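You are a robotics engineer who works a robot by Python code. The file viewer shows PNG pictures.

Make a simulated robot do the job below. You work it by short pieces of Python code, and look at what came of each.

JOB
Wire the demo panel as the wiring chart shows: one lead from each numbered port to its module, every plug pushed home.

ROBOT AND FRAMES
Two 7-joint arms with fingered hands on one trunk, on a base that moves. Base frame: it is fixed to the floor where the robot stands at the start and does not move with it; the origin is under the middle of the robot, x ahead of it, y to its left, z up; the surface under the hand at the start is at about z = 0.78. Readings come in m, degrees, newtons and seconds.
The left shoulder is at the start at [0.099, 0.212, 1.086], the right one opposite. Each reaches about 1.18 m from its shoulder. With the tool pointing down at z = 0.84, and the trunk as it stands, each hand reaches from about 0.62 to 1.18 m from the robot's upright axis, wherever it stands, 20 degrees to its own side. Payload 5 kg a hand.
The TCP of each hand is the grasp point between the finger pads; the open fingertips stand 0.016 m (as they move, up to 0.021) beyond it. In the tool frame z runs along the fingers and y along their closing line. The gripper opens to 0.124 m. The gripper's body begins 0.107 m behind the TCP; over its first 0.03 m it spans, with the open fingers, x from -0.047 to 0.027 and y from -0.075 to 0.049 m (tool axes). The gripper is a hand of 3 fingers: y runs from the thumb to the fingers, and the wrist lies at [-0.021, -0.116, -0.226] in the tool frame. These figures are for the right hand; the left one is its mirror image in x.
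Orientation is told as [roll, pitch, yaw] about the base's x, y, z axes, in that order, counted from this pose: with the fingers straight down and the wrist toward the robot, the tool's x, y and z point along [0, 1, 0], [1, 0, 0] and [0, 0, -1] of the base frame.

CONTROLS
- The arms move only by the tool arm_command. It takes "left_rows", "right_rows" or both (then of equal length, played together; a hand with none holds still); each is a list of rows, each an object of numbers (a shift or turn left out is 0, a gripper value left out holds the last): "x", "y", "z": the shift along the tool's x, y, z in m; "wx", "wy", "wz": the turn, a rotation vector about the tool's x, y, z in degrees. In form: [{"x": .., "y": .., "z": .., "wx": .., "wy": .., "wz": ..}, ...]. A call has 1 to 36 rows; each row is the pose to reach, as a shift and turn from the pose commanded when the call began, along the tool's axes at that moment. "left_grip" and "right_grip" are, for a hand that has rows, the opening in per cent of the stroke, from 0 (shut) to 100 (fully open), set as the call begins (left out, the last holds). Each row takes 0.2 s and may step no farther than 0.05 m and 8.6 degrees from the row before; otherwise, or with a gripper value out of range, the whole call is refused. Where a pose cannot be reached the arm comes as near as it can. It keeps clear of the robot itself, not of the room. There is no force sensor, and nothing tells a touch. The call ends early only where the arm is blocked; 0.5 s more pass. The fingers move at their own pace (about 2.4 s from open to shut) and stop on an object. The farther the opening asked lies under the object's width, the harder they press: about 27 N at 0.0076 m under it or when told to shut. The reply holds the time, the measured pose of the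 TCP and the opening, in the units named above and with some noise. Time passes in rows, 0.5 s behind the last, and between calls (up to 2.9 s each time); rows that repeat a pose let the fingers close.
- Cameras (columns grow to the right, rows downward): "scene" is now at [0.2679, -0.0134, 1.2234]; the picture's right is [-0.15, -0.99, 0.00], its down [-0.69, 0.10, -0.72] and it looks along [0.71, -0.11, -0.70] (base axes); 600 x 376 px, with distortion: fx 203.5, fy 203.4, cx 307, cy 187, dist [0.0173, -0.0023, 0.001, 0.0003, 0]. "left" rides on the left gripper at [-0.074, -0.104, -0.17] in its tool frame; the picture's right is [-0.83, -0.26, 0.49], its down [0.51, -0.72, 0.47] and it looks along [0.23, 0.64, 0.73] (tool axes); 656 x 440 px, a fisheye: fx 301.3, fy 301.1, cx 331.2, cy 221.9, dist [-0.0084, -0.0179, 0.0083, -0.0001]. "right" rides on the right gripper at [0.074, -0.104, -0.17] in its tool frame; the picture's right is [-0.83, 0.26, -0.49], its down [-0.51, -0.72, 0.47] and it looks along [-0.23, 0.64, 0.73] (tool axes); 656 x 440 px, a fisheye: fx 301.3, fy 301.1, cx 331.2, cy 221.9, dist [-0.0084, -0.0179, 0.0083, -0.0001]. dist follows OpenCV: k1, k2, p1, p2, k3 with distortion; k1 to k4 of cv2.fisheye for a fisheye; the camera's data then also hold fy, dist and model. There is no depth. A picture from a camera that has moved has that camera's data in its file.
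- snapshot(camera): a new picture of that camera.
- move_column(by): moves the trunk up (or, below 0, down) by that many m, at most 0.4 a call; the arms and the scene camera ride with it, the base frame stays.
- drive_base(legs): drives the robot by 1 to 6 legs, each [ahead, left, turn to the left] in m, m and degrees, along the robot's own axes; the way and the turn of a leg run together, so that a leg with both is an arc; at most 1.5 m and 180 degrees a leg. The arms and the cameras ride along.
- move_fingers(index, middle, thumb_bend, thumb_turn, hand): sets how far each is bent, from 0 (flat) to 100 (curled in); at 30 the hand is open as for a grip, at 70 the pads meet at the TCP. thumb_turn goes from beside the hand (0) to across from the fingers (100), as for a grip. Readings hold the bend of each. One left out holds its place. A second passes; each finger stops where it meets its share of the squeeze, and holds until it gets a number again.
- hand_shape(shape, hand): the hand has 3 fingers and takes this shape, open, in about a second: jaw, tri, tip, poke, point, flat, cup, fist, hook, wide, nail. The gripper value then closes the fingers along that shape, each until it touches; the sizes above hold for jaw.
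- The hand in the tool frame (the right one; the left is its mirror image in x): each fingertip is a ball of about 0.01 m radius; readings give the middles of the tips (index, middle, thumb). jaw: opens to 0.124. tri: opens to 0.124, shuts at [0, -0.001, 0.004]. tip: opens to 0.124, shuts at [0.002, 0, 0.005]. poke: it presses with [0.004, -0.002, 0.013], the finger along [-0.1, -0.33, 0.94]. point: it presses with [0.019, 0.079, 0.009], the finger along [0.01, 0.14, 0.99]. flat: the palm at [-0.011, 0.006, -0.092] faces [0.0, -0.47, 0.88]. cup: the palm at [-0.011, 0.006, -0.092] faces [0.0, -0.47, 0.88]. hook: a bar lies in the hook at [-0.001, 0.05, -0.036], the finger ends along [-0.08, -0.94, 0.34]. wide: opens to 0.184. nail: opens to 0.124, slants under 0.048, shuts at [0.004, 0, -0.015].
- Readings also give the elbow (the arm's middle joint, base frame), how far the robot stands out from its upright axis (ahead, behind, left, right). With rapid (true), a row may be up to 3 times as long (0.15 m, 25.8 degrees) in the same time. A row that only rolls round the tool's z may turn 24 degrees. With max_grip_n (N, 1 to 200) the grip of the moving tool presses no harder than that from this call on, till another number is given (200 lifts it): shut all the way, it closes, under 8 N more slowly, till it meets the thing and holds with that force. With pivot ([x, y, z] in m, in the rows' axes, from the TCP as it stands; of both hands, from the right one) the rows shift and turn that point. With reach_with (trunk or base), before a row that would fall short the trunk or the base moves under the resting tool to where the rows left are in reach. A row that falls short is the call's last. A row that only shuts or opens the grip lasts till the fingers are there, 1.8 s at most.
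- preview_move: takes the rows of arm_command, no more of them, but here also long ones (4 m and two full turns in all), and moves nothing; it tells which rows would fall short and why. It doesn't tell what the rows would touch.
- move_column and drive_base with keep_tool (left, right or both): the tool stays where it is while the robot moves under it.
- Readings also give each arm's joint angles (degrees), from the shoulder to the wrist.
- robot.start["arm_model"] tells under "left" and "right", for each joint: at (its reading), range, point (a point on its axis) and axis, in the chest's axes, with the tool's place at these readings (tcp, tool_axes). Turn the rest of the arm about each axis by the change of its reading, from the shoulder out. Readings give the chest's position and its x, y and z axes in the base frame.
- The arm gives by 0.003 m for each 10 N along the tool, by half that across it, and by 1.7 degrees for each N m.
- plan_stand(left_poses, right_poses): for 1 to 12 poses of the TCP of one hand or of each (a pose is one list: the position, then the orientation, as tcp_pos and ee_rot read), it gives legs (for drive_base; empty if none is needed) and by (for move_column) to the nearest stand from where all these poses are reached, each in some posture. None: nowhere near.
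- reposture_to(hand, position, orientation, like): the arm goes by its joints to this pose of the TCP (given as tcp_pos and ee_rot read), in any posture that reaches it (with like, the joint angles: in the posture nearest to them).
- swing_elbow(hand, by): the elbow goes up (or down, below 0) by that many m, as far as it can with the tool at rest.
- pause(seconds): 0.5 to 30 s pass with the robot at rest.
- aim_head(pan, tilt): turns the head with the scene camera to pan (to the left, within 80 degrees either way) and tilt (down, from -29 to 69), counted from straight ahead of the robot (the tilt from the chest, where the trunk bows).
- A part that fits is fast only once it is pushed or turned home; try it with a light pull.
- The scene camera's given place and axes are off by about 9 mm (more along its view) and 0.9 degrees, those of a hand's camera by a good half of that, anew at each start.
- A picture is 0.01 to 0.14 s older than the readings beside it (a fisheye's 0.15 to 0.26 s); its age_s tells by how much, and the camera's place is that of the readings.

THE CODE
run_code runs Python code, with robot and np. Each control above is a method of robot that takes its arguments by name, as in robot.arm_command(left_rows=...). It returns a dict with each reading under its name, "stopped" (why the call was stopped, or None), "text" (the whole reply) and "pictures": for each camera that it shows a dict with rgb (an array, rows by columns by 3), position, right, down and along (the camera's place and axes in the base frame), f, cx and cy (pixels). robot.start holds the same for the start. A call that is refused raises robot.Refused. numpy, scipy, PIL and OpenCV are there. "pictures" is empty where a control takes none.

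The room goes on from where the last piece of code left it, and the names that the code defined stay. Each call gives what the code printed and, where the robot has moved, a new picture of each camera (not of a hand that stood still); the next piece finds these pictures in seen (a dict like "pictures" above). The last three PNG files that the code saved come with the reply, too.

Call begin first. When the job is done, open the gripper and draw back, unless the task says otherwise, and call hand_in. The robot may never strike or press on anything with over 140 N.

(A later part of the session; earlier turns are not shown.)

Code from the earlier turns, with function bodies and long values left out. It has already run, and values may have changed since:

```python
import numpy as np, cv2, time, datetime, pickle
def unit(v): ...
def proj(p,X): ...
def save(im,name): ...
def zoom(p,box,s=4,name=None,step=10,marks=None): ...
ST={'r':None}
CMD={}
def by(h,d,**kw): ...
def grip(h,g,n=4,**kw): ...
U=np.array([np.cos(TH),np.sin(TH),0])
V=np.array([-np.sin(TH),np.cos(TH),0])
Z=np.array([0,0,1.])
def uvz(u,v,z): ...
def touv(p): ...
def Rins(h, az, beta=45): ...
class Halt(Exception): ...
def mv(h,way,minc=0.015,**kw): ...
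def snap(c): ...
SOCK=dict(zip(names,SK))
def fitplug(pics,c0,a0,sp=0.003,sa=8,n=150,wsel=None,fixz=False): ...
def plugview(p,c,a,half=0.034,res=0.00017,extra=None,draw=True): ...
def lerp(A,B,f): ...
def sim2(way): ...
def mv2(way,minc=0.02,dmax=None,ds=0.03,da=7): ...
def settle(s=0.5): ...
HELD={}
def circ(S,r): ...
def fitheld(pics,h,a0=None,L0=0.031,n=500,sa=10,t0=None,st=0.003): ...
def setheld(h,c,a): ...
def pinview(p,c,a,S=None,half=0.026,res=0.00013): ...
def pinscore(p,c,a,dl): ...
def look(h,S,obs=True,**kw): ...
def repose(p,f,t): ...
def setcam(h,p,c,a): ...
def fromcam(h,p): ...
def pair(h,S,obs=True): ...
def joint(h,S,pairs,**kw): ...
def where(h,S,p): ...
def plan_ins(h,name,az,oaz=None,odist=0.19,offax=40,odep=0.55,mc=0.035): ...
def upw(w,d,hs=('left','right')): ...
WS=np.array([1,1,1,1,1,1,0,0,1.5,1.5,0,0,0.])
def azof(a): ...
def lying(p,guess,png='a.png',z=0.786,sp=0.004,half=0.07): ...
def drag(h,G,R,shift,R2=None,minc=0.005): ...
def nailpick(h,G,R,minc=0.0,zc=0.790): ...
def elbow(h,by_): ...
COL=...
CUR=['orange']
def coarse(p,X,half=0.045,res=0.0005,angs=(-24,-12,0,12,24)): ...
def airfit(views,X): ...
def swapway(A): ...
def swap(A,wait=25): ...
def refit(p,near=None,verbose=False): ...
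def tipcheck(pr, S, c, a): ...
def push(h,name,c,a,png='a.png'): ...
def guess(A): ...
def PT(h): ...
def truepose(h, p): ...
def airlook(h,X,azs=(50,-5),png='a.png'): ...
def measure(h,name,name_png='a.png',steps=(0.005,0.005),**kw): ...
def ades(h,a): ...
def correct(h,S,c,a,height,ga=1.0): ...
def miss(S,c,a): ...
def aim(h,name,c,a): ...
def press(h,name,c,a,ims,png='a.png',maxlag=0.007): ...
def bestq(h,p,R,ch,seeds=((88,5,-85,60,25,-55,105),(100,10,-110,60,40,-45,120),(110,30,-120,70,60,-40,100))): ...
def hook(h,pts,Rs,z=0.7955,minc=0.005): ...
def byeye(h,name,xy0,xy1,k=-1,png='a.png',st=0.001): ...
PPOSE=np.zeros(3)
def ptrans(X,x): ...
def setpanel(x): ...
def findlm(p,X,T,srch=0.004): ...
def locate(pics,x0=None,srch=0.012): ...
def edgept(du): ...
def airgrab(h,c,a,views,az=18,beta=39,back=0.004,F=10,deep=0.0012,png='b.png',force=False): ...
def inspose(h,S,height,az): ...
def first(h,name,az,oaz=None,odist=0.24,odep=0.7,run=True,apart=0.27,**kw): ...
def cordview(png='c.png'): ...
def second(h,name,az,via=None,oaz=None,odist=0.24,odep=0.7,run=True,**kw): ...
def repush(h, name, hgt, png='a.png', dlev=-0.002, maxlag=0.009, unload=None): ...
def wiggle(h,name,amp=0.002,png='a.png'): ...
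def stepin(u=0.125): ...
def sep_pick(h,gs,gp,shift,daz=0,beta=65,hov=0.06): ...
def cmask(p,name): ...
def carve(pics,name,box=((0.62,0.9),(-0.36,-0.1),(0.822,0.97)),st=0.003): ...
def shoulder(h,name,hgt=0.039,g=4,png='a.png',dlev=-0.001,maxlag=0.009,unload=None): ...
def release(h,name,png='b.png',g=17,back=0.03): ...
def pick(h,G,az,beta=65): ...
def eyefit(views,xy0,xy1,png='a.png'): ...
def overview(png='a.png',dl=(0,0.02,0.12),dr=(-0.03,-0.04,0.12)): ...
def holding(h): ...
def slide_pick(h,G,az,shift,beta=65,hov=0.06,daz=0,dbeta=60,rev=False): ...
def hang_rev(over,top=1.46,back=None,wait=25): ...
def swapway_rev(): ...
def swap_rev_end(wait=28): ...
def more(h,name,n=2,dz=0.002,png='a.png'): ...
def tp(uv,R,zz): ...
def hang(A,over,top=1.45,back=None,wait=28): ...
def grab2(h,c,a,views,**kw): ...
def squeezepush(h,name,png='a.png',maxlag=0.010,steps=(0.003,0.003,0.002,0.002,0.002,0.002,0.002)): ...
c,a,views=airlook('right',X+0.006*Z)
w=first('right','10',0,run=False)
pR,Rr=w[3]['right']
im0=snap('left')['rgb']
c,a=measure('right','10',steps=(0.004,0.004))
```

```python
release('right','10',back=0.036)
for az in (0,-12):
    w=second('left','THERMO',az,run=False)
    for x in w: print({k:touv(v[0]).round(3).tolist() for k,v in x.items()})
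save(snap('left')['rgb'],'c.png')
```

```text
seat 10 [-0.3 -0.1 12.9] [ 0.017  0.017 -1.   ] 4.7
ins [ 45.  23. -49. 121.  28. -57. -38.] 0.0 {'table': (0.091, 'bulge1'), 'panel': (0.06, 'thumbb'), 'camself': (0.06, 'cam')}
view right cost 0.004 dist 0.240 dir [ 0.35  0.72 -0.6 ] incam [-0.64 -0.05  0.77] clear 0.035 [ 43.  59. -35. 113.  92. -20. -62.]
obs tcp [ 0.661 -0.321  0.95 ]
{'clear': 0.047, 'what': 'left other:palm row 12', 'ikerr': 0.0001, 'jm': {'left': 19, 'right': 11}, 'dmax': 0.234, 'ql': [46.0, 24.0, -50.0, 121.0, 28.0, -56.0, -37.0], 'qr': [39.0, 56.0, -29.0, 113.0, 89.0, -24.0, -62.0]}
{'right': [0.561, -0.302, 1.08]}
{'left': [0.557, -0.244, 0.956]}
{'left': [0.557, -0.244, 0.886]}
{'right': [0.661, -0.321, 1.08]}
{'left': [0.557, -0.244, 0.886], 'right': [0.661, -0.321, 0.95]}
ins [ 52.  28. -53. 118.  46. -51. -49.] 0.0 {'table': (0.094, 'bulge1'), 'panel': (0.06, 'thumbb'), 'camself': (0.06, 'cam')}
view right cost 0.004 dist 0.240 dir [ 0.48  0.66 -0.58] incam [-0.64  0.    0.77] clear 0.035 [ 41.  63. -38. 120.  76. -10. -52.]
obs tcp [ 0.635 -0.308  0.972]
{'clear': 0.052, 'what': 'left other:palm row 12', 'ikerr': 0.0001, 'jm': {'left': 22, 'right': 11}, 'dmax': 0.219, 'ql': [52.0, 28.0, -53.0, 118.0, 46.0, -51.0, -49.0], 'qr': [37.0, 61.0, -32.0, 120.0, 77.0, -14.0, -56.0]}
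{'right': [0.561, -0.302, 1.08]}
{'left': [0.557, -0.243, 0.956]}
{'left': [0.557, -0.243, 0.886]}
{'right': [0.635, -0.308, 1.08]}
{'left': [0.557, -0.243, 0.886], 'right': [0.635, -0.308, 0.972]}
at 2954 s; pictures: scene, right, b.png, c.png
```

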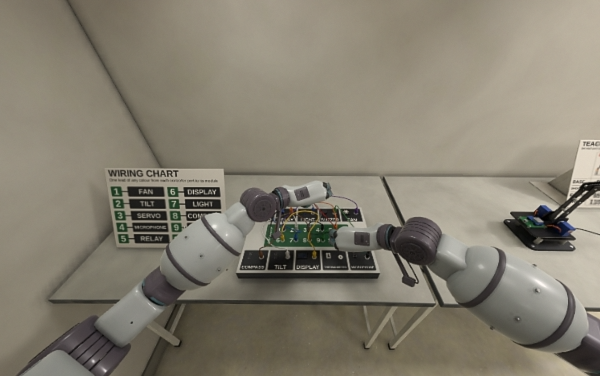

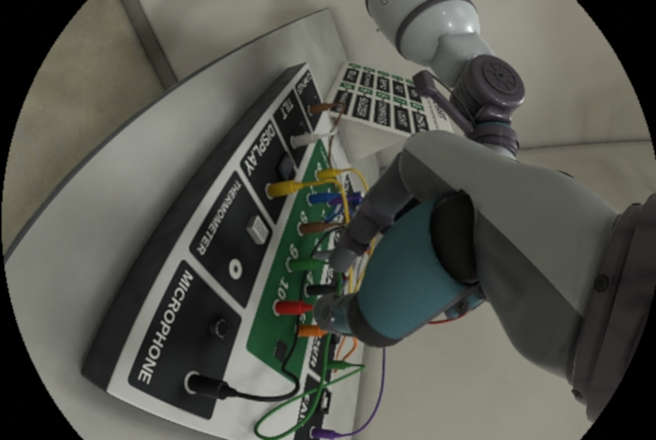

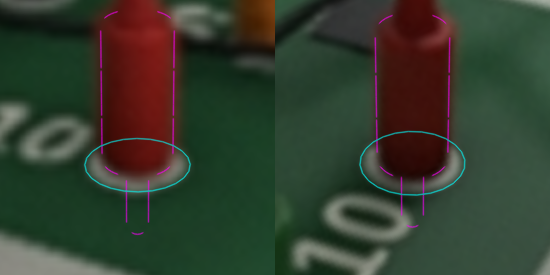

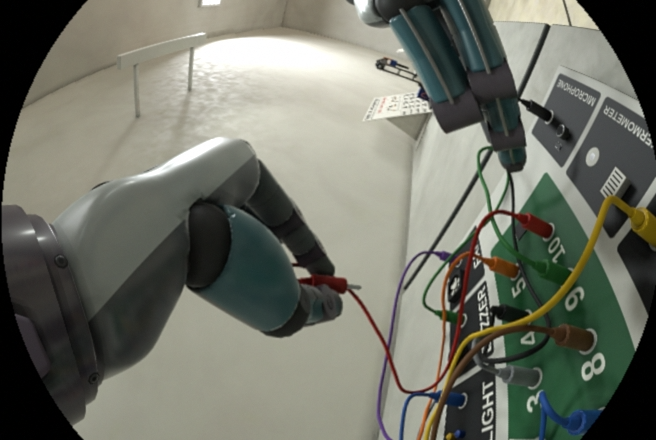

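```python
w=second('left','THERMO',-3,run=False); Rl=w[2]['left'][1]
mv2([{'right':(uvz(0.575,-0.27,0.99),CMD['right'][1])},{'right':(uvz(0.62,-0.40,1.08),CMD['right'][1])},{'left':(uvz(0.69,-0.21,1.05),lerp(CMD['left'],w[2]['left'],0.5)[1])},{'left':(uvz(0.575,-0.243,1.0),Rl)},w[1],w[2]],minc=0.01,ds=0.025)
cordview('a.png')
```

```text
ins [ 47.  24. -50. 120.  32. -55. -40.] 0.0 {'table': (0.091, 'bulge1'), 'panel': (0.06, 'thumbb'), 'camself': (0.06, 'cam')}
view right cost 0.003 dist 0.239 dir [ 0.38  0.71 -0.59] incam [-0.64 -0.04  0.77] clear 0.035 [ 44.  61. -38. 114.  87. -16. -56.]
obs tcp [ 0.657 -0.323  0.95 ]
{'clear': 0.048, 'what': 'left other:palm row 12', 'ikerr': 0.0, 'jm': {'left': 20, 'right': 11}, 'dmax': 0.232, 'ql': [47.0, 25.0, -51.0, 120.0, 32.0, -55.0, -39.0], 'qr': [39.0, 57.0, -30.0, 114.0, 85.0, -21.0, -57.0]}
mv2 [ 0.557 -0.247  0.885] [ 50.  26. -54. 120.  32. -54. -36.] [ 0.619 -0.399  1.081] [ 53.  71. -28. 120.  95. -46. -69.]
at 2959 s; pictures: scene, right, left, a.png
```

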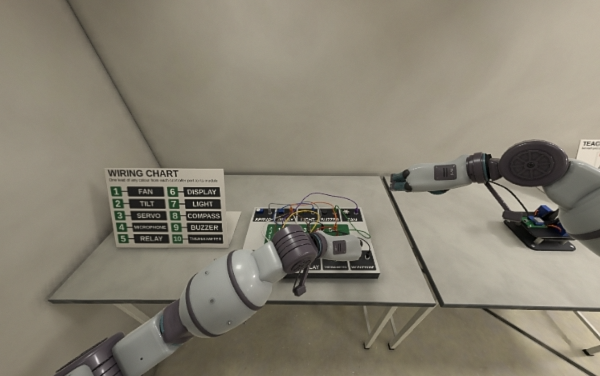

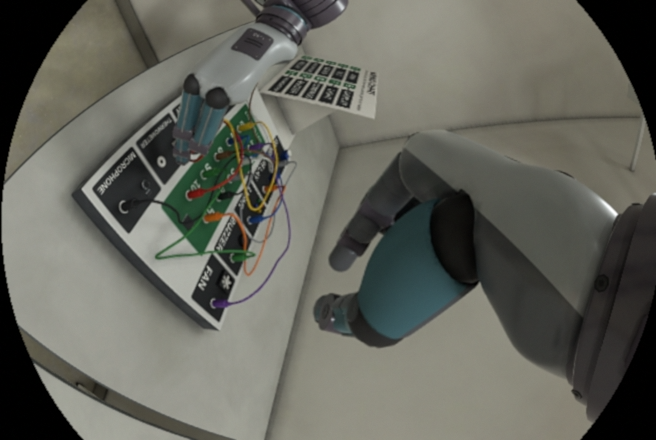

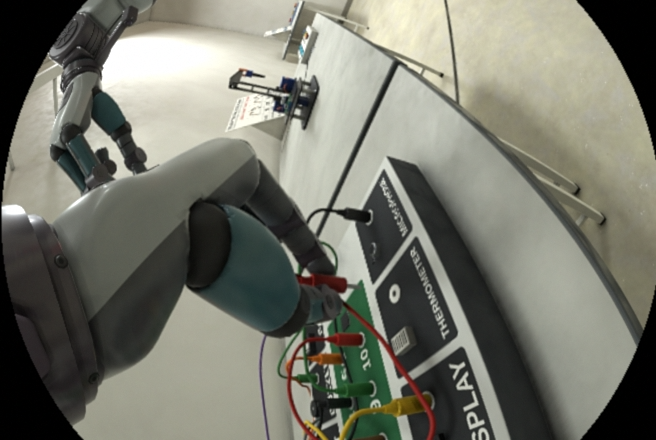

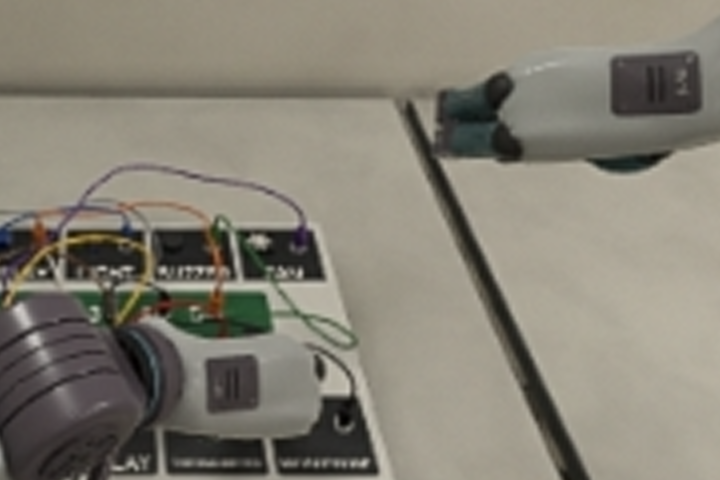

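```python
mv2(w[3:],minc=0.01,ds=0.025)
c,a=measure('left','THERMO')
```

```text
mv2 [ 0.557 -0.247  0.885] [ 50.  26. -54. 120.  32. -54. -36.] [ 0.655 -0.324  0.95 ] [ 40.  59. -33. 114.  87. -19. -58.]
pin [-3.1 -1.1 21.2] axis [-0.008 -0.006 -1.   ] s 3.2 [-0.   0.1 -0.9 -0.  -0.7] a_tool [-0.63 -0.15  0.77]
[[-0.0037, 0.0122, 0.0062], [0.0011, -0.0149, 0.0043]] 0.0049
at 2965 s; pictures: scene, right, left, a.png
```

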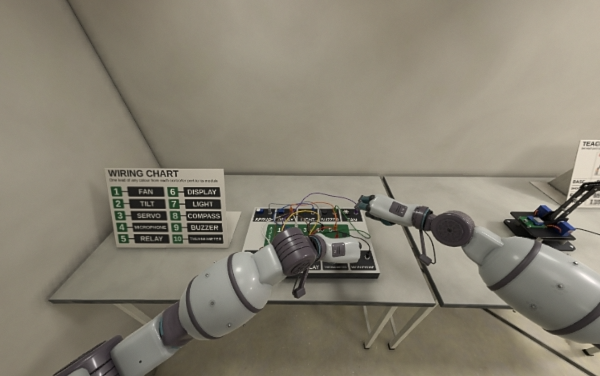

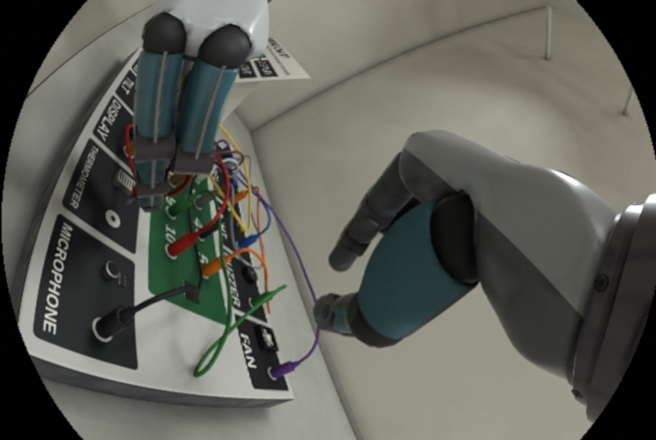

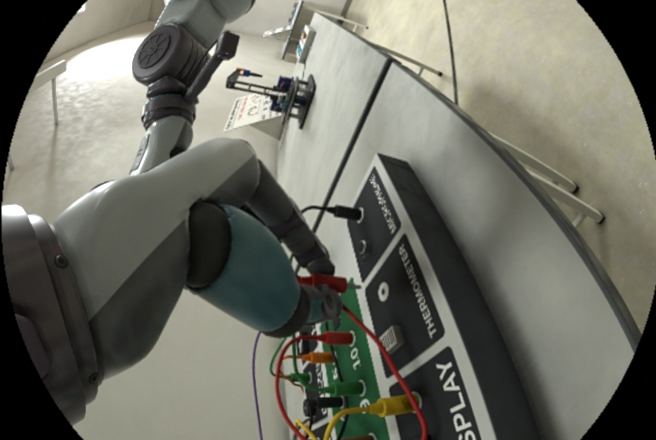

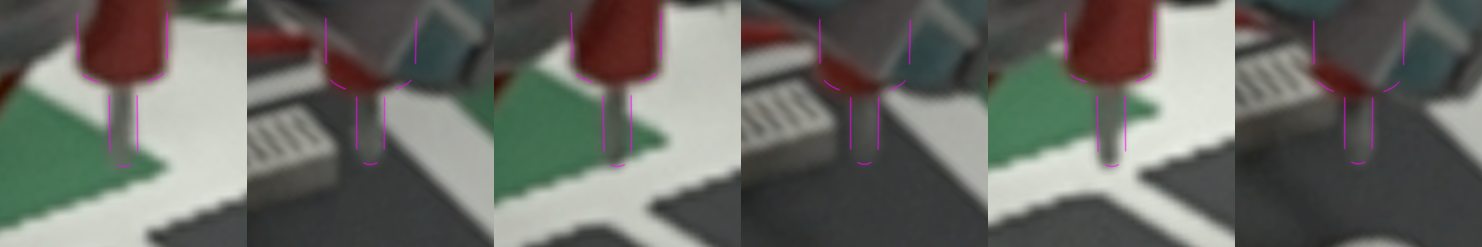

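```python
push('left','THERMO',c,a)
```

```text
tip [0.9 0.2 0.4] seen [(1.2, 0.58), (-1.2, 0.18)] fix [0.6 0.2] axis [ 0.   -0.01 -1.  ]
tip [0.1 0.3 1.2] seen [(0.3, 0.61), (0.3, 0.18)] fix [-0.2  0.2] axis [ 0.01  0.   -1.  ]
[([-0.3, -0.2, -3.6], 0.2, 0.0011), ([-0.3, -0.6, -7.8], 1.0, 0.0024), ([0.2, -1.4, -9.7], 4.1, 0.0026), ([0.4, -1.1, -11.3], 6.5, 0.0038), ([0.2, -1.0, -12.6], 8.2, 0.0045), ([0.2, -1.0, -13.6], 9.2, 0.0047), ([0.0, -1.3, -17.9], 6.9, 0.0061), ([-0.1, -1.1, -17.9], 8.9, 0.0061)] 0.0029
at 2981 s; pictures: scene, left, a.png
```

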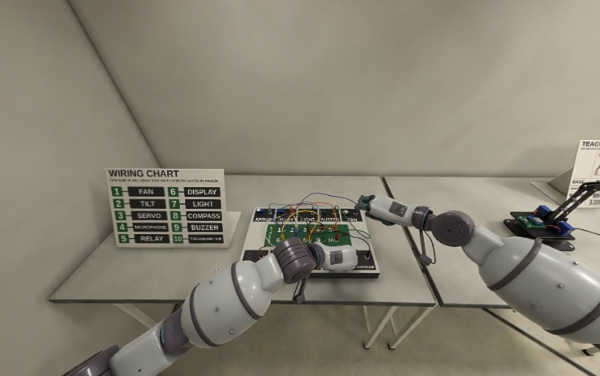

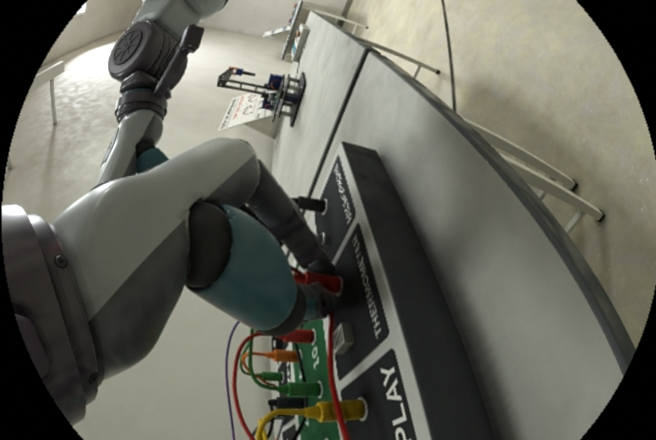

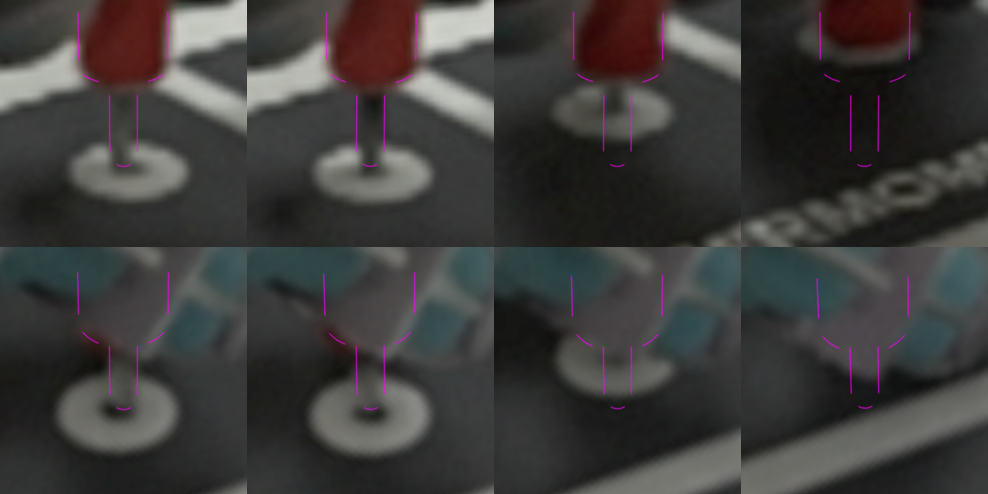

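```python
release('left','THERMO',back=0.033)
save(snap('right')['rgb'],'c.png')
```

```text
seat THERMO [ 0.   0.1 13. ] [-0.02  -0.002 -1.   ] 4.3
at 2986 s; pictures: scene, left, b.png, c.png
```

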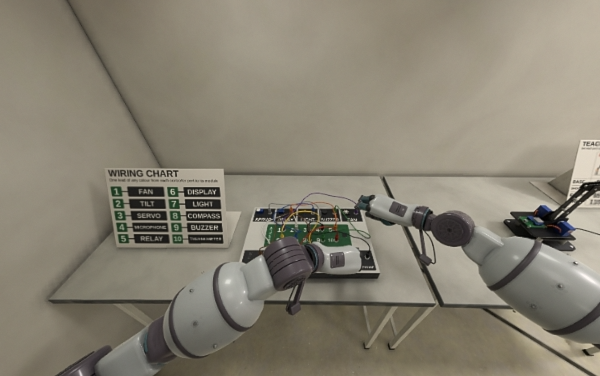

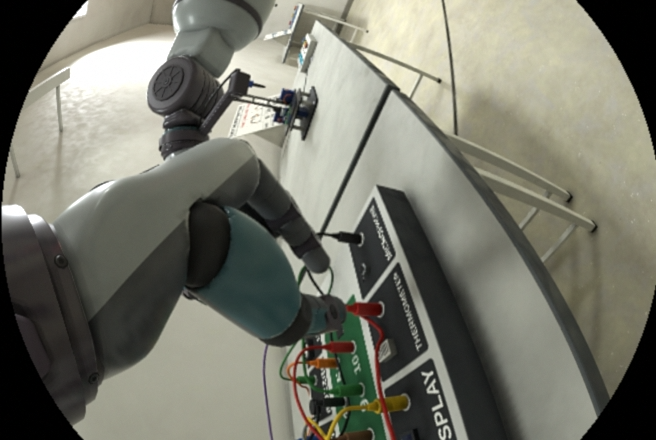

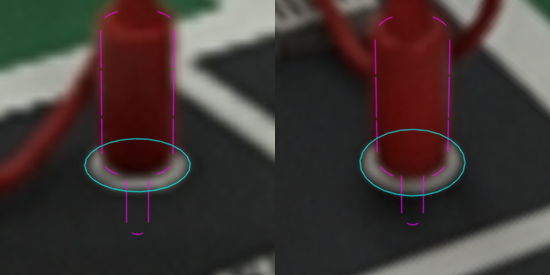

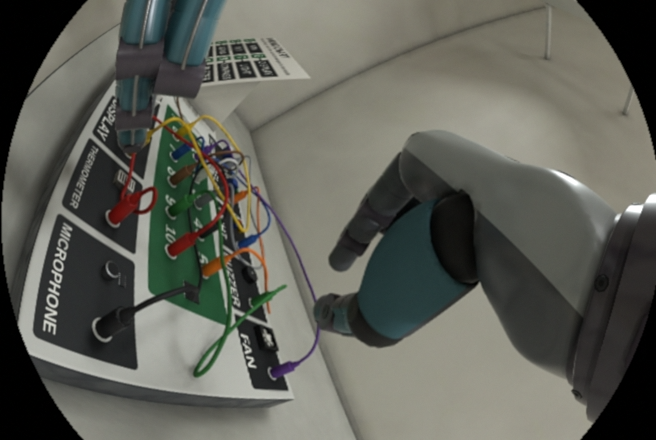

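```python
overview('a.png',dl=(0.0,0.02,0.14),dr=(0,-0.03,0.12))
pl,pr_=snap('left'),snap('right')
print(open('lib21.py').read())
print(PPOSE)
```

```text
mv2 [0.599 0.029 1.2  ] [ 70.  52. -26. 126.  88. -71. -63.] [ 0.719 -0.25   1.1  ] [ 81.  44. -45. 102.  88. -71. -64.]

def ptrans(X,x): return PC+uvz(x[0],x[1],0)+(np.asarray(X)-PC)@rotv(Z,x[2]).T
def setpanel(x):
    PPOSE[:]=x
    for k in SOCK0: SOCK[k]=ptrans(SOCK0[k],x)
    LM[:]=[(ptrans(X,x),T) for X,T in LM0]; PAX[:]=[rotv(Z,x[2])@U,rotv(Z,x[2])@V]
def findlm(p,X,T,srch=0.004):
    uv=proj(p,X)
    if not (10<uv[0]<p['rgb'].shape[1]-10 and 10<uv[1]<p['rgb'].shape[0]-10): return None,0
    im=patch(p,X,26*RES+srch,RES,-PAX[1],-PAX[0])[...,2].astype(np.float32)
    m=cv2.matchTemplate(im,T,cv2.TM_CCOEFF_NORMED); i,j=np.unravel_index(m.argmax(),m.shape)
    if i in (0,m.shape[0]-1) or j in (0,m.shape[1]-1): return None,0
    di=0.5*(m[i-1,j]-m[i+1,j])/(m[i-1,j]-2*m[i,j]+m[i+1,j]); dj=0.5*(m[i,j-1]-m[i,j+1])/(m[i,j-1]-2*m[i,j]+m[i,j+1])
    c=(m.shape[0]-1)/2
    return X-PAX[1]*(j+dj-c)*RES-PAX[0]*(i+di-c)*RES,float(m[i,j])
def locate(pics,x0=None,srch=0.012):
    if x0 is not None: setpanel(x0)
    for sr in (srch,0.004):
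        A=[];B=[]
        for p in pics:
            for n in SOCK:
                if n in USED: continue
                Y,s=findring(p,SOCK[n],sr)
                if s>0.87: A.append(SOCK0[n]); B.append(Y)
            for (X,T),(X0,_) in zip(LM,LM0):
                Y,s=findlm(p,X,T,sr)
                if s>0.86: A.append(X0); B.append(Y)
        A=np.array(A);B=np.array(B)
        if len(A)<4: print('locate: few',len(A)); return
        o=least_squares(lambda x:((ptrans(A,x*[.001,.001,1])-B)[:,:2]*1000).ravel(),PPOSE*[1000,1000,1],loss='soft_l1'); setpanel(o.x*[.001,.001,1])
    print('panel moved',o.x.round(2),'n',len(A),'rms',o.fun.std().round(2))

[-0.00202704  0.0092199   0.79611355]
at 2990 s; pictures: scene, right, left, a.png
```

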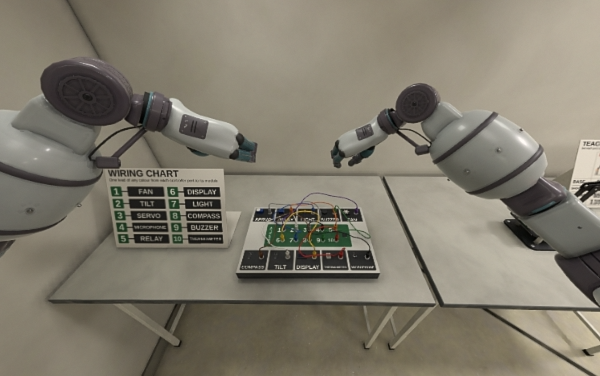

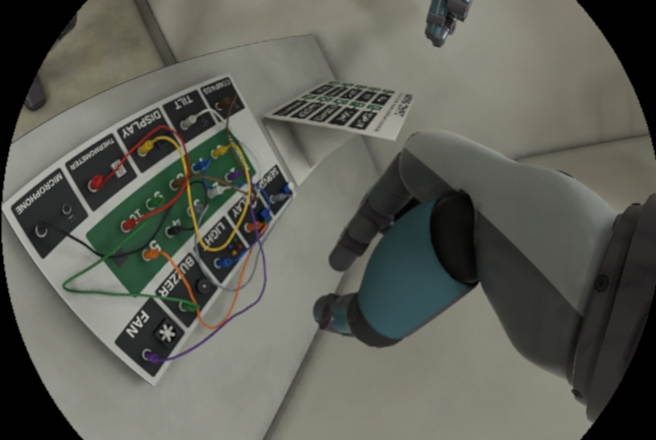

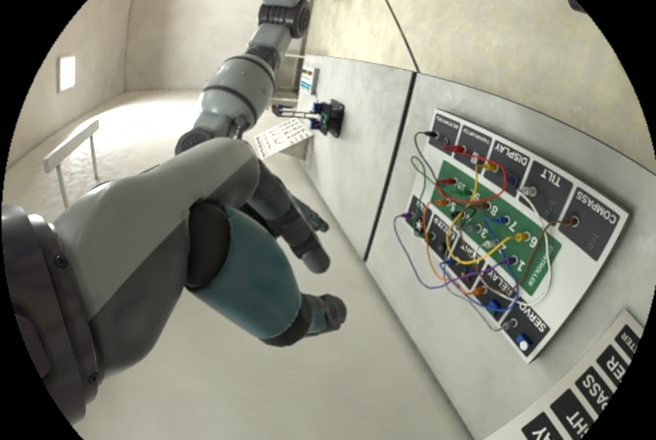

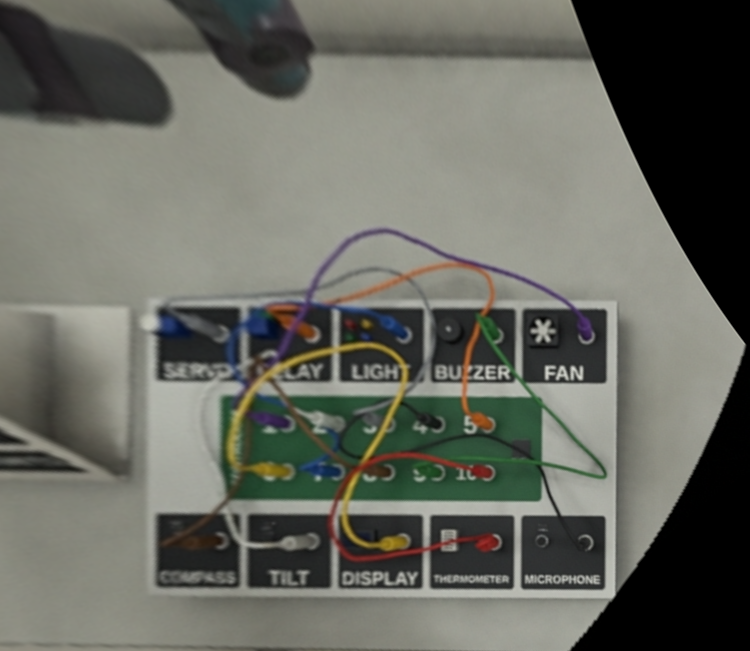

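```python
locate([pl,pr_])
INS=[]
def shot(h,u,v,z,az,b):
    try:
        mv(h,(uvz(u,v,z),Rins(h,az,b)),quiet=True,minc=0.012,hold=1); settle(0.7); p=refit(snap(h)); INS.append(p); print(h,touv(p['position']).round(3))
    except Halt as e: print('skip',h,u,v,e)
mv('right',(uvz(0.72,-0.42,1.12),Rins('right',20,35)),quiet=True,minc=0.01)
for P in [(0.70,0.04,1.03,-5,45),(0.80,0.0,1.0,0,54),(0.87,-0.03,1.0,-3,54),(0.88,-0.12,1.01,0,54),(0.76,-0.12,1.02,0,54),(0.62,-0.08,1.02,0,52),(0.58,0.03,0.99,0,52)]: shot('left',*P)
mv('left',(uvz(0.6,0.08,1.2),Rins('left',-15,45)),quiet=True,minc=0.01)
for P in [(0.82,-0.36,0.99,25,54),(0.86,-0.20,1.01,12,54),(0.87,-0.05,1.01,0,54),(0.76,-0.16,1.02,0,54),(0.70,-0.31,0.99,5,54),(0.60,-0.30,0.99,0,52),(0.60,-0.15,1.02,0,52)]: shot('right',*P)
mv('right',(uvz(0.68,-0.33,1.15),Rins('right',10,35)),quiet=True,minc=0.01)
```

```text
panel moved [-2.45  8.98  0.62] n 66 rms 0.52
left [0.532 0.161 1.096]
left [0.617 0.109 1.037]
left [0.693 0.086 1.037]
left [ 0.697 -0.012  1.047]
left [ 0.575 -0.013  1.058]
left [0.437 0.028 1.064]
left [0.395 0.137 1.033]
right [ 0.7   -0.531  1.027]
right [ 0.705 -0.343  1.051]
right [ 0.689 -0.157  1.047]
right [ 0.576 -0.264  1.059]
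right [ 0.528 -0.43   1.029]
right [ 0.418 -0.407  1.035]
right [ 0.418 -0.255  1.066]
at 3026 s; pictures: scene, right, left
```

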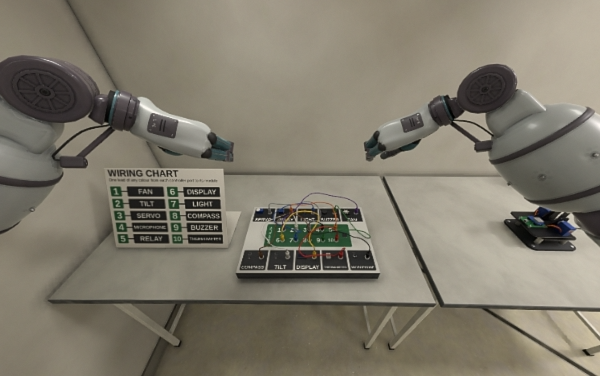

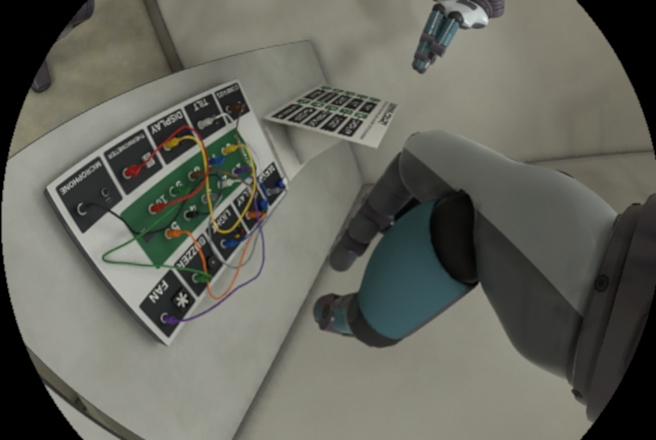

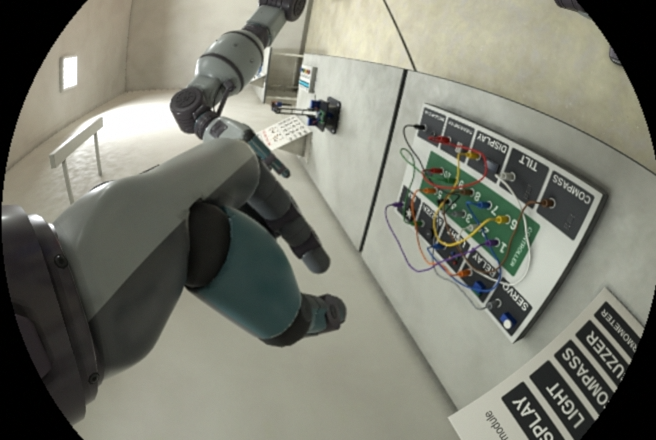

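```python
def rank(S):
    o=[]
    for i,p in enumerate(INS):
        d=S-p['position']; r=np.linalg.norm(d); uv=proj(p,S+0.012*Z)
        if not (20<uv[0]<636 and 15<uv[1]<425) or np.hypot(uv[0]-331,uv[1]-222)>305: continue
        o.append((r*r/np.hypot(d[0],d[1]),i))
    return [i for _,i in sorted(o)]
order=['1','FAN','2','TILT','3','SERVO','4','MIC','5','RELAY','6','DISPLAY','7','LIGHT','8','COMPASS','9','BUZZER','10','THERMO']
cols=[]
for n in order:
    S=SOCK[n]; ids=rank(S)[:5]; pics=[refit(INS[i],S) for i in ids]
    c,a,s=fitplug(pics,S+0.015*Z,-Z,sp=0.0012,sa=1.5,wsel=WS,n=120)
    print(n,(touv(c-S)*1000).round(1),round(s,1),end=' | ')
    ims=[plugview(p,S+0.013*Z,-Z,0.022,0.00029) for p in pics[:3]]
    cv2.putText(ims[0],n,(3,14),0,0.5,(0,255,255),1); cols.append(np.vstack(ims))
save(np.hstack(cols[:10]),'a.png'); save(np.hstack(cols[10:]),'b.png')
```

```text
1 [-0.1  0.  13.1] 3.9 | FAN [-0.  -0.3 13.8] 3.9 | 2 [ 0.4 -1.1 15.3] 3.2 | TILT [-0.6  0.1  9.9] 4.5 | 3 [-0.   0.6 13.5] 2.5 | SERVO [-0.3 -0.1 14. ] 3.7 | 4 [-0.3  0.1 14.2] 4.4 | MIC [-0.3 -0.5 13.8] 5.3 | 5 [-0.   0.2 13.4] 3.9 | RELAY [ 0.  -0.1 14.2] 3.8 | 6 [ 0.1 -0.  13.5] 3.9 | DISPLAY [ 0.5  0.1 14.3] 3.6 | 7 [ 0.  -0.  13.1] 3.9 | LIGHT [-0.  -0.2 13. ] 4.0 | 8 [ 0.   0.2 13.5] 4.1 | COMPASS [-0.5  0.2 14.4] 3.4 | 9 [ 0.   0.1 13.4] 3.7 | BUZZER [-0.6  0.2 13.5] 4.2 | 10 [-0.1  0.2 13.2] 5.0 | THERMO [ 0.   0.  13.4] 4.2 |
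at 3026 s; pictures: a.png, b.png
```

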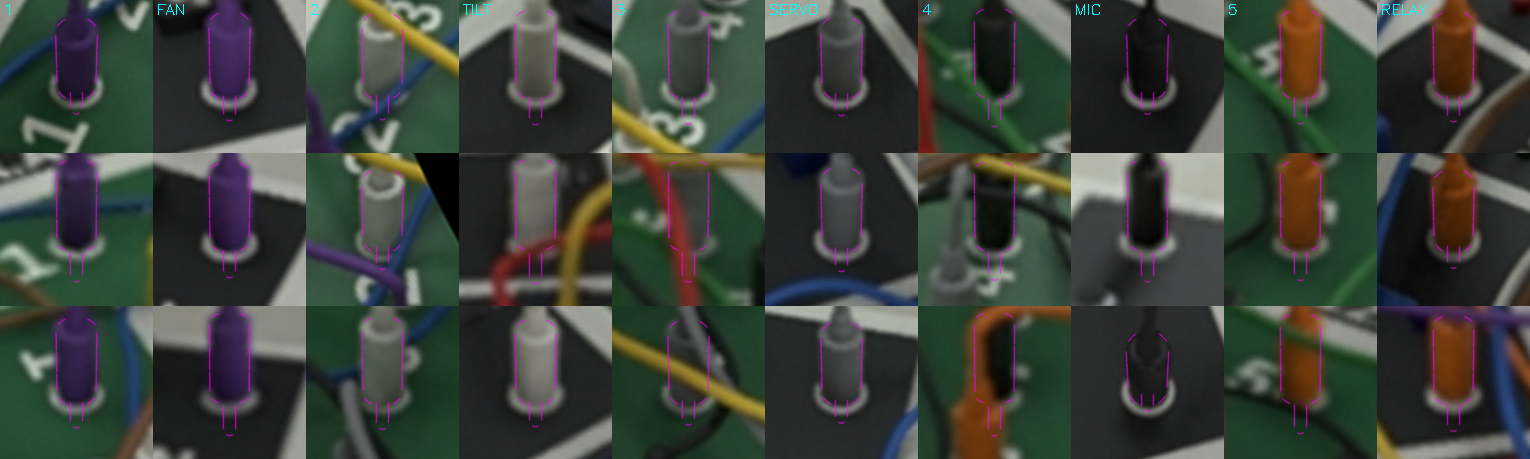

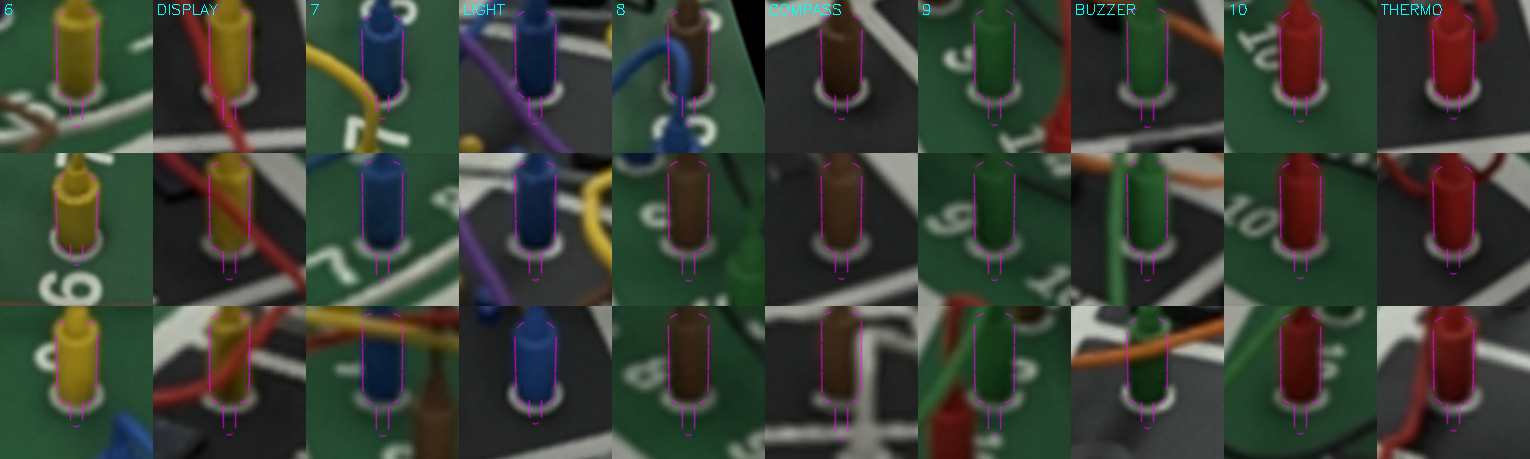

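```python
rows=[]
for n in ('RELAY','5','2','TILT'):
    S=SOCK[n]; ids=rank(S)[:6]
    ims=[plugview(refit(INS[i],S),S+0.013*Z,-Z,0.021,0.00018,extra=[circ(S,0.0085)]) for i in ids]
    cv2.putText(ims[0],n,(3,14),0,0.5,(0,255,255),1); rows.append(np.hstack(ims))
save(np.vstack(rows),'a.png')
```

```text
at 3026 s; pictures: a.png
```

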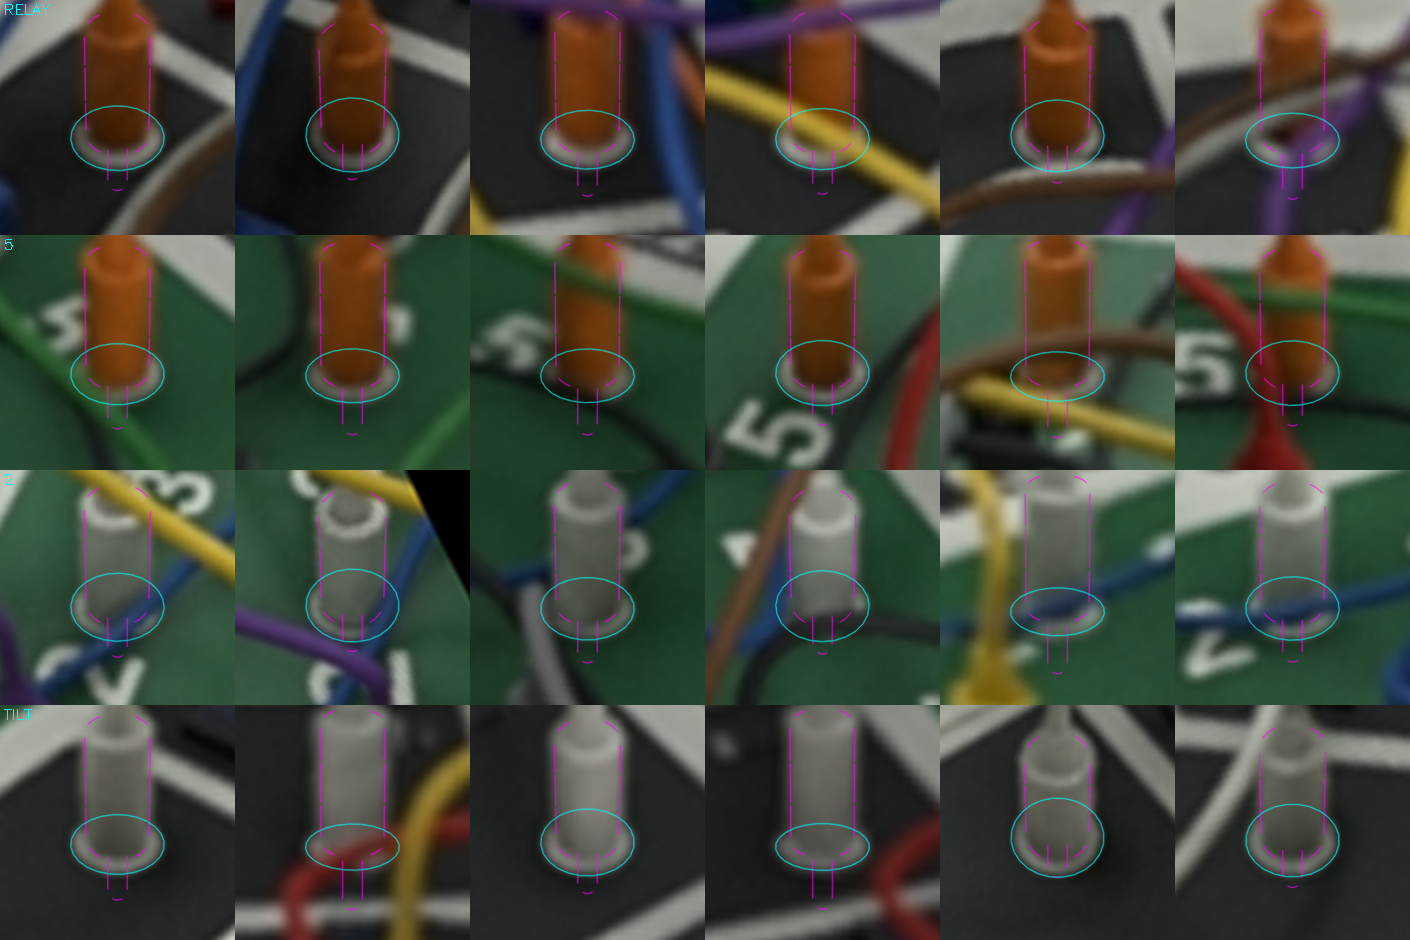

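```python
save(np.hstack([zoom(INS[3],tuple(int(x) for x in np.r_[proj(INS[3],SOCK['RELAY']+0.04*Z)-[130,110],proj(INS[3],SOCK['RELAY']+0.04*Z)+[70,110]]),3,step=0),
  zoom(INS[9],tuple(int(x) for x in np.r_[proj(INS[9],SOCK['RELAY']+0.04*Z)-[80,110],proj(INS[9],SOCK['RELAY']+0.04*Z)+[120,110]]),3,step=0)]),'a.png')
```

```text
at 3026 s; pictures: a.png
```

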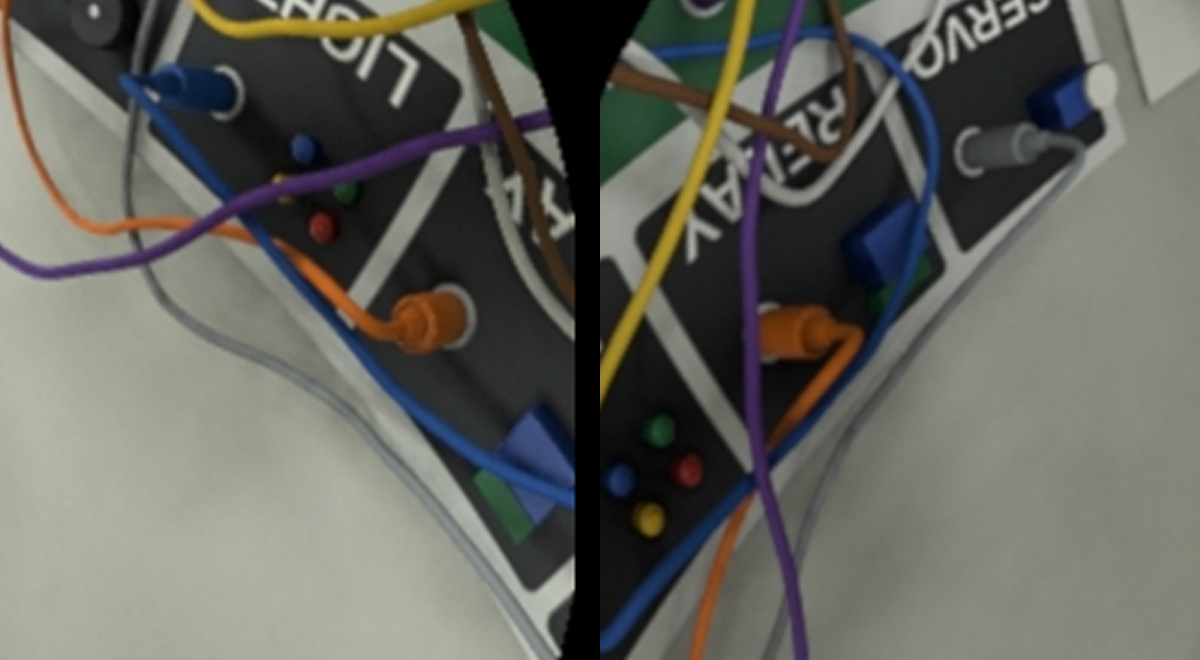

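```python
def hmask(p,name):
    hsv=cv2.cvtColor(p['rgb'],cv2.COLOR_RGB2HSV).astype(int); H,Sa,Va=hsv[...,0],hsv[...,1],hsv[...,2]
    m={'purple':(H>125)&(H<150)&(Sa>70),'blue':(H>100)&(H<120)&(Sa>100),'yellow':(H>19)&(H<30)&(Sa>130),'orange':(H>7)&(H<17)&(Sa>160)&(Va>95),'brown':(H>6)&(H<19)&(Sa>80)&(Sa<170)&(Va<125)}[name]
    return cv2.dilate(m.astype(np.uint8),np.ones((3,3)))
g=np.stack(np.meshgrid(np.arange(0.64,0.88,0.003),np.arange(-0.2,0.08,0.003),np.arange(0.822,0.98,0.003),indexing='ij'),-1).reshape(-1,3); XW=g[:,:1]*U+g[:,1:2]*V+g[:,2:]*Z
UVs=[np.round(proj(p,XW)).astype(int) for p in INS]
img=np.full((720,840,3),235,np.uint8); px=lambda u,v:(int((0.08-v)*3000),int((0.88-u)*3000))
for name in ('blue','orange','brown','purple','yellow'):
    hit=np.zeros(len(g)); vis=np.zeros(len(g))
    for p,uv in zip(INS,UVs):
        m=hmask(p,name); ok=(uv[:,0]>=0)&(uv[:,0]<656)&(uv[:,1]>=0)&(uv[:,1]<440)&(np.hypot(uv[:,0]-331,uv[:,1]-222)<322)
        vis+=ok; hit[ok]+=m[uv[ok,1],uv[ok,0]]
    Q=g[(hit>=0.68*vis)&(hit>=6)]; last=[]
    for q in Q: cv2.circle(img,px(q[0],q[1]),4,COL[name],-1)
    for q in Q:
        if all(np.linalg.norm(q[:2]-l[:2])>0.03 for l in last):
            last.append(q); z=Q[np.linalg.norm(Q[:,:2]-q[:2],axis=1)<0.005,2].mean(); cv2.putText(img,'%d'%round((z-0.82)*1000),tuple(np.add(px(q[0],q[1]),(6,-6)).tolist()),0,0.5,COL[name],1)
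for n in SOCK: cv2.circle(img,px(*touv(SOCK[n])[:2]),25,(0,0,0),1)
save(img,'a.png')
```

```text
at 3026 s; pictures: a.png
```

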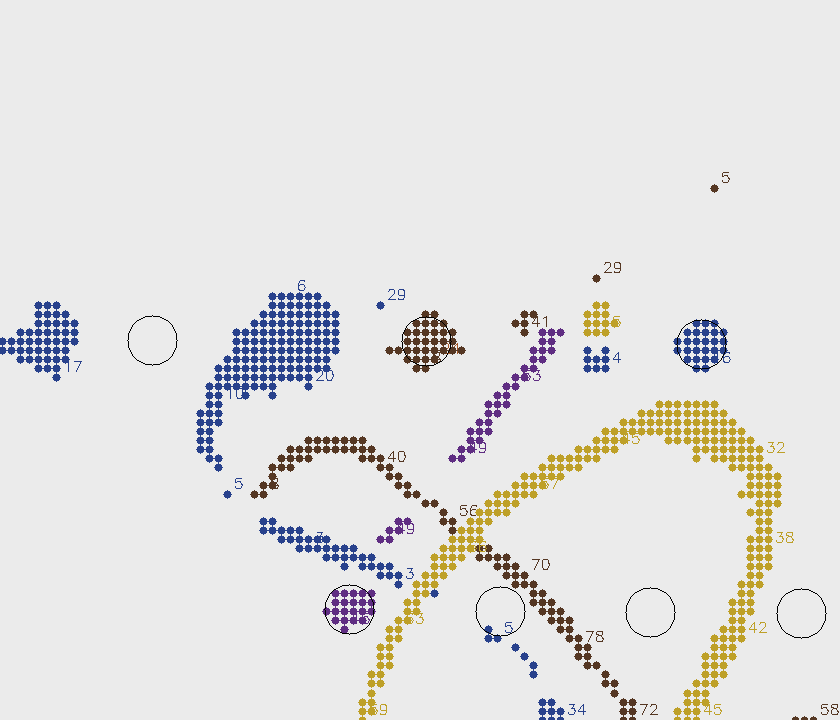

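```python
CUR[0]='orange'; S=SOCK['RELAY']
at=unit(np.array([-np.sin(np.radians(31)),-0.12,np.cos(np.radians(31))])); HELD['left']=(PT('left')+0.004*at,at)
w=plan_ins('left','RELAY',0,oaz=None,odist=0.24,odep=0.7)
print({k:touv(v[0]).round(3).tolist() for k,v in w.items()})
grip('left',17,n=1,quiet=True)
way=[{'left':(w['left'][0]+0.16*Z,w['left'][1])},{'left':(w['left'][0]+0.035*Z,w['left'][1])},{'right':(w['right'][0]+0.1*Z-0.03*V,w['right'][1])},{'right':w['right']}]
print(sim2(way)); mv2(way,minc=0.01,ds=0.025)
B0=pair('left',S); save(np.hstack([plugview(p,S+0.013*Z,-Z,0.022,0.00014,extra=[circ(S,0.0085)]) for p in B0]),'a.png')
```

```text
ins [ 62.  32. -43.  93.  69. -54. -64.] 0.0 {'table': (0.118, 'thumbb'), 'panel': (0.068, 'thumbb'), 'chart': (0.063, 'wrist'), 'camself': (0.051, 'cam')}
view right cost 0.003 dist 0.241 dir [ 0.36  0.74 -0.58] incam [-0.64 -0.02  0.77] clear 0.042 [ 65.  28. -44.  82.  79. -28. -57.]
obs tcp [ 0.868 -0.146  0.945]
{'left': [0.765, -0.063, 0.886], 'right': [0.868, -0.146, 0.945]}
{'clear': 0.025, 'what': 'right camself:cam row 0', 'ikerr': 0.0, 'jm': {'left': 22, 'right': 35}, 'dmax': 0.4, 'ql': [65.0, 33.0, -43.0, 95.0, 69.0, -56.0, -61.0], 'qr': [61.0, 24.0, -36.0, 82.0, 75.0, -33.0, -59.0]}
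mv2 [ 0.766 -0.063  0.921] [ 64.  33. -42.  95.  69. -56. -61.] [ 0.866 -0.148  0.945] [ 61.  24. -35.  82.  75. -34. -60.]
at 3034 s; pictures: scene, right, left, a.png
```

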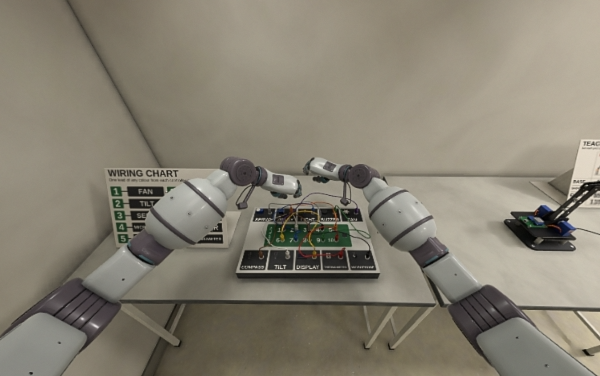

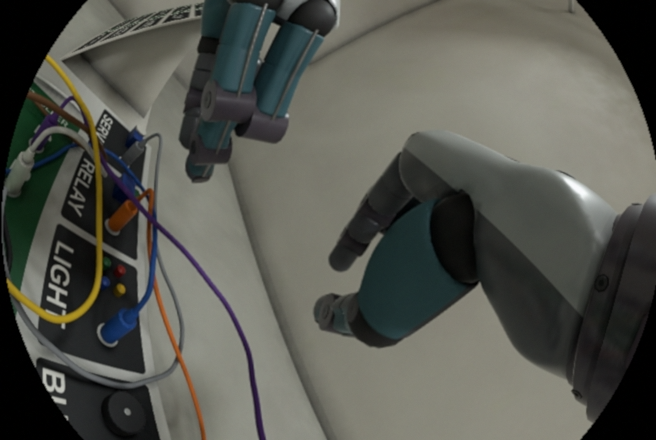

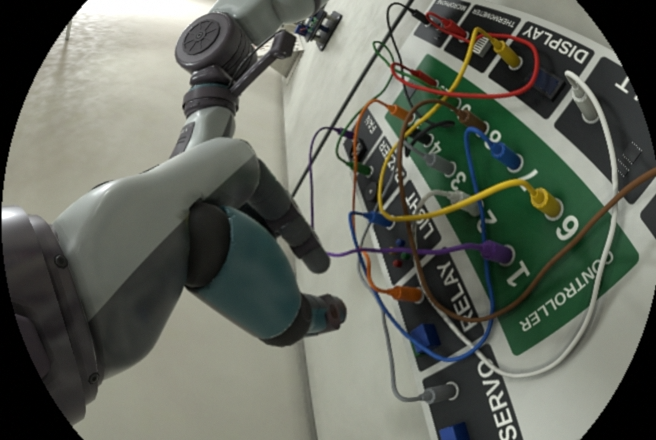

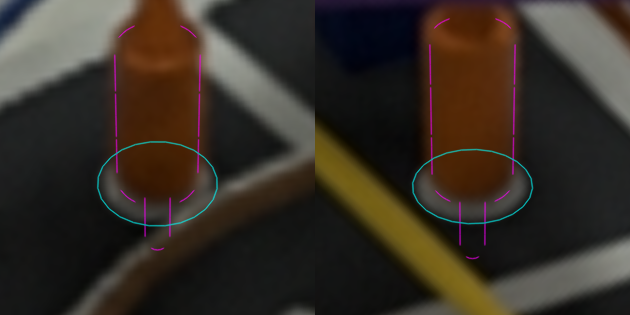

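```python
by('left',-0.035*Z,ds=0.008,hold=1,quiet=True)
ST['lag']=0
repush('left','RELAY',0.018,unload=0.0)
```

```text
rolled -6.0
regrip [-0.7  0.3 -0.3] [[-0.0028, 0.0111, 0.0057], [0.0051, -0.0142, 0.0036]] [[-2.2, -12.7, 17.4], [3.3, 13.3, 17.5]]
[([-2.3, 0.3, 14.9], 3.4, 0.0051), ([-2.8, -0.1, 13.4], 5.0, 0.0063), ([-3.4, -0.1, 12.8], 7.4, 0.0066), ([-3.6, -0.2, 12.7], 9.3, 0.0066)]
at 3049 s; pictures: scene, left, a.png
```

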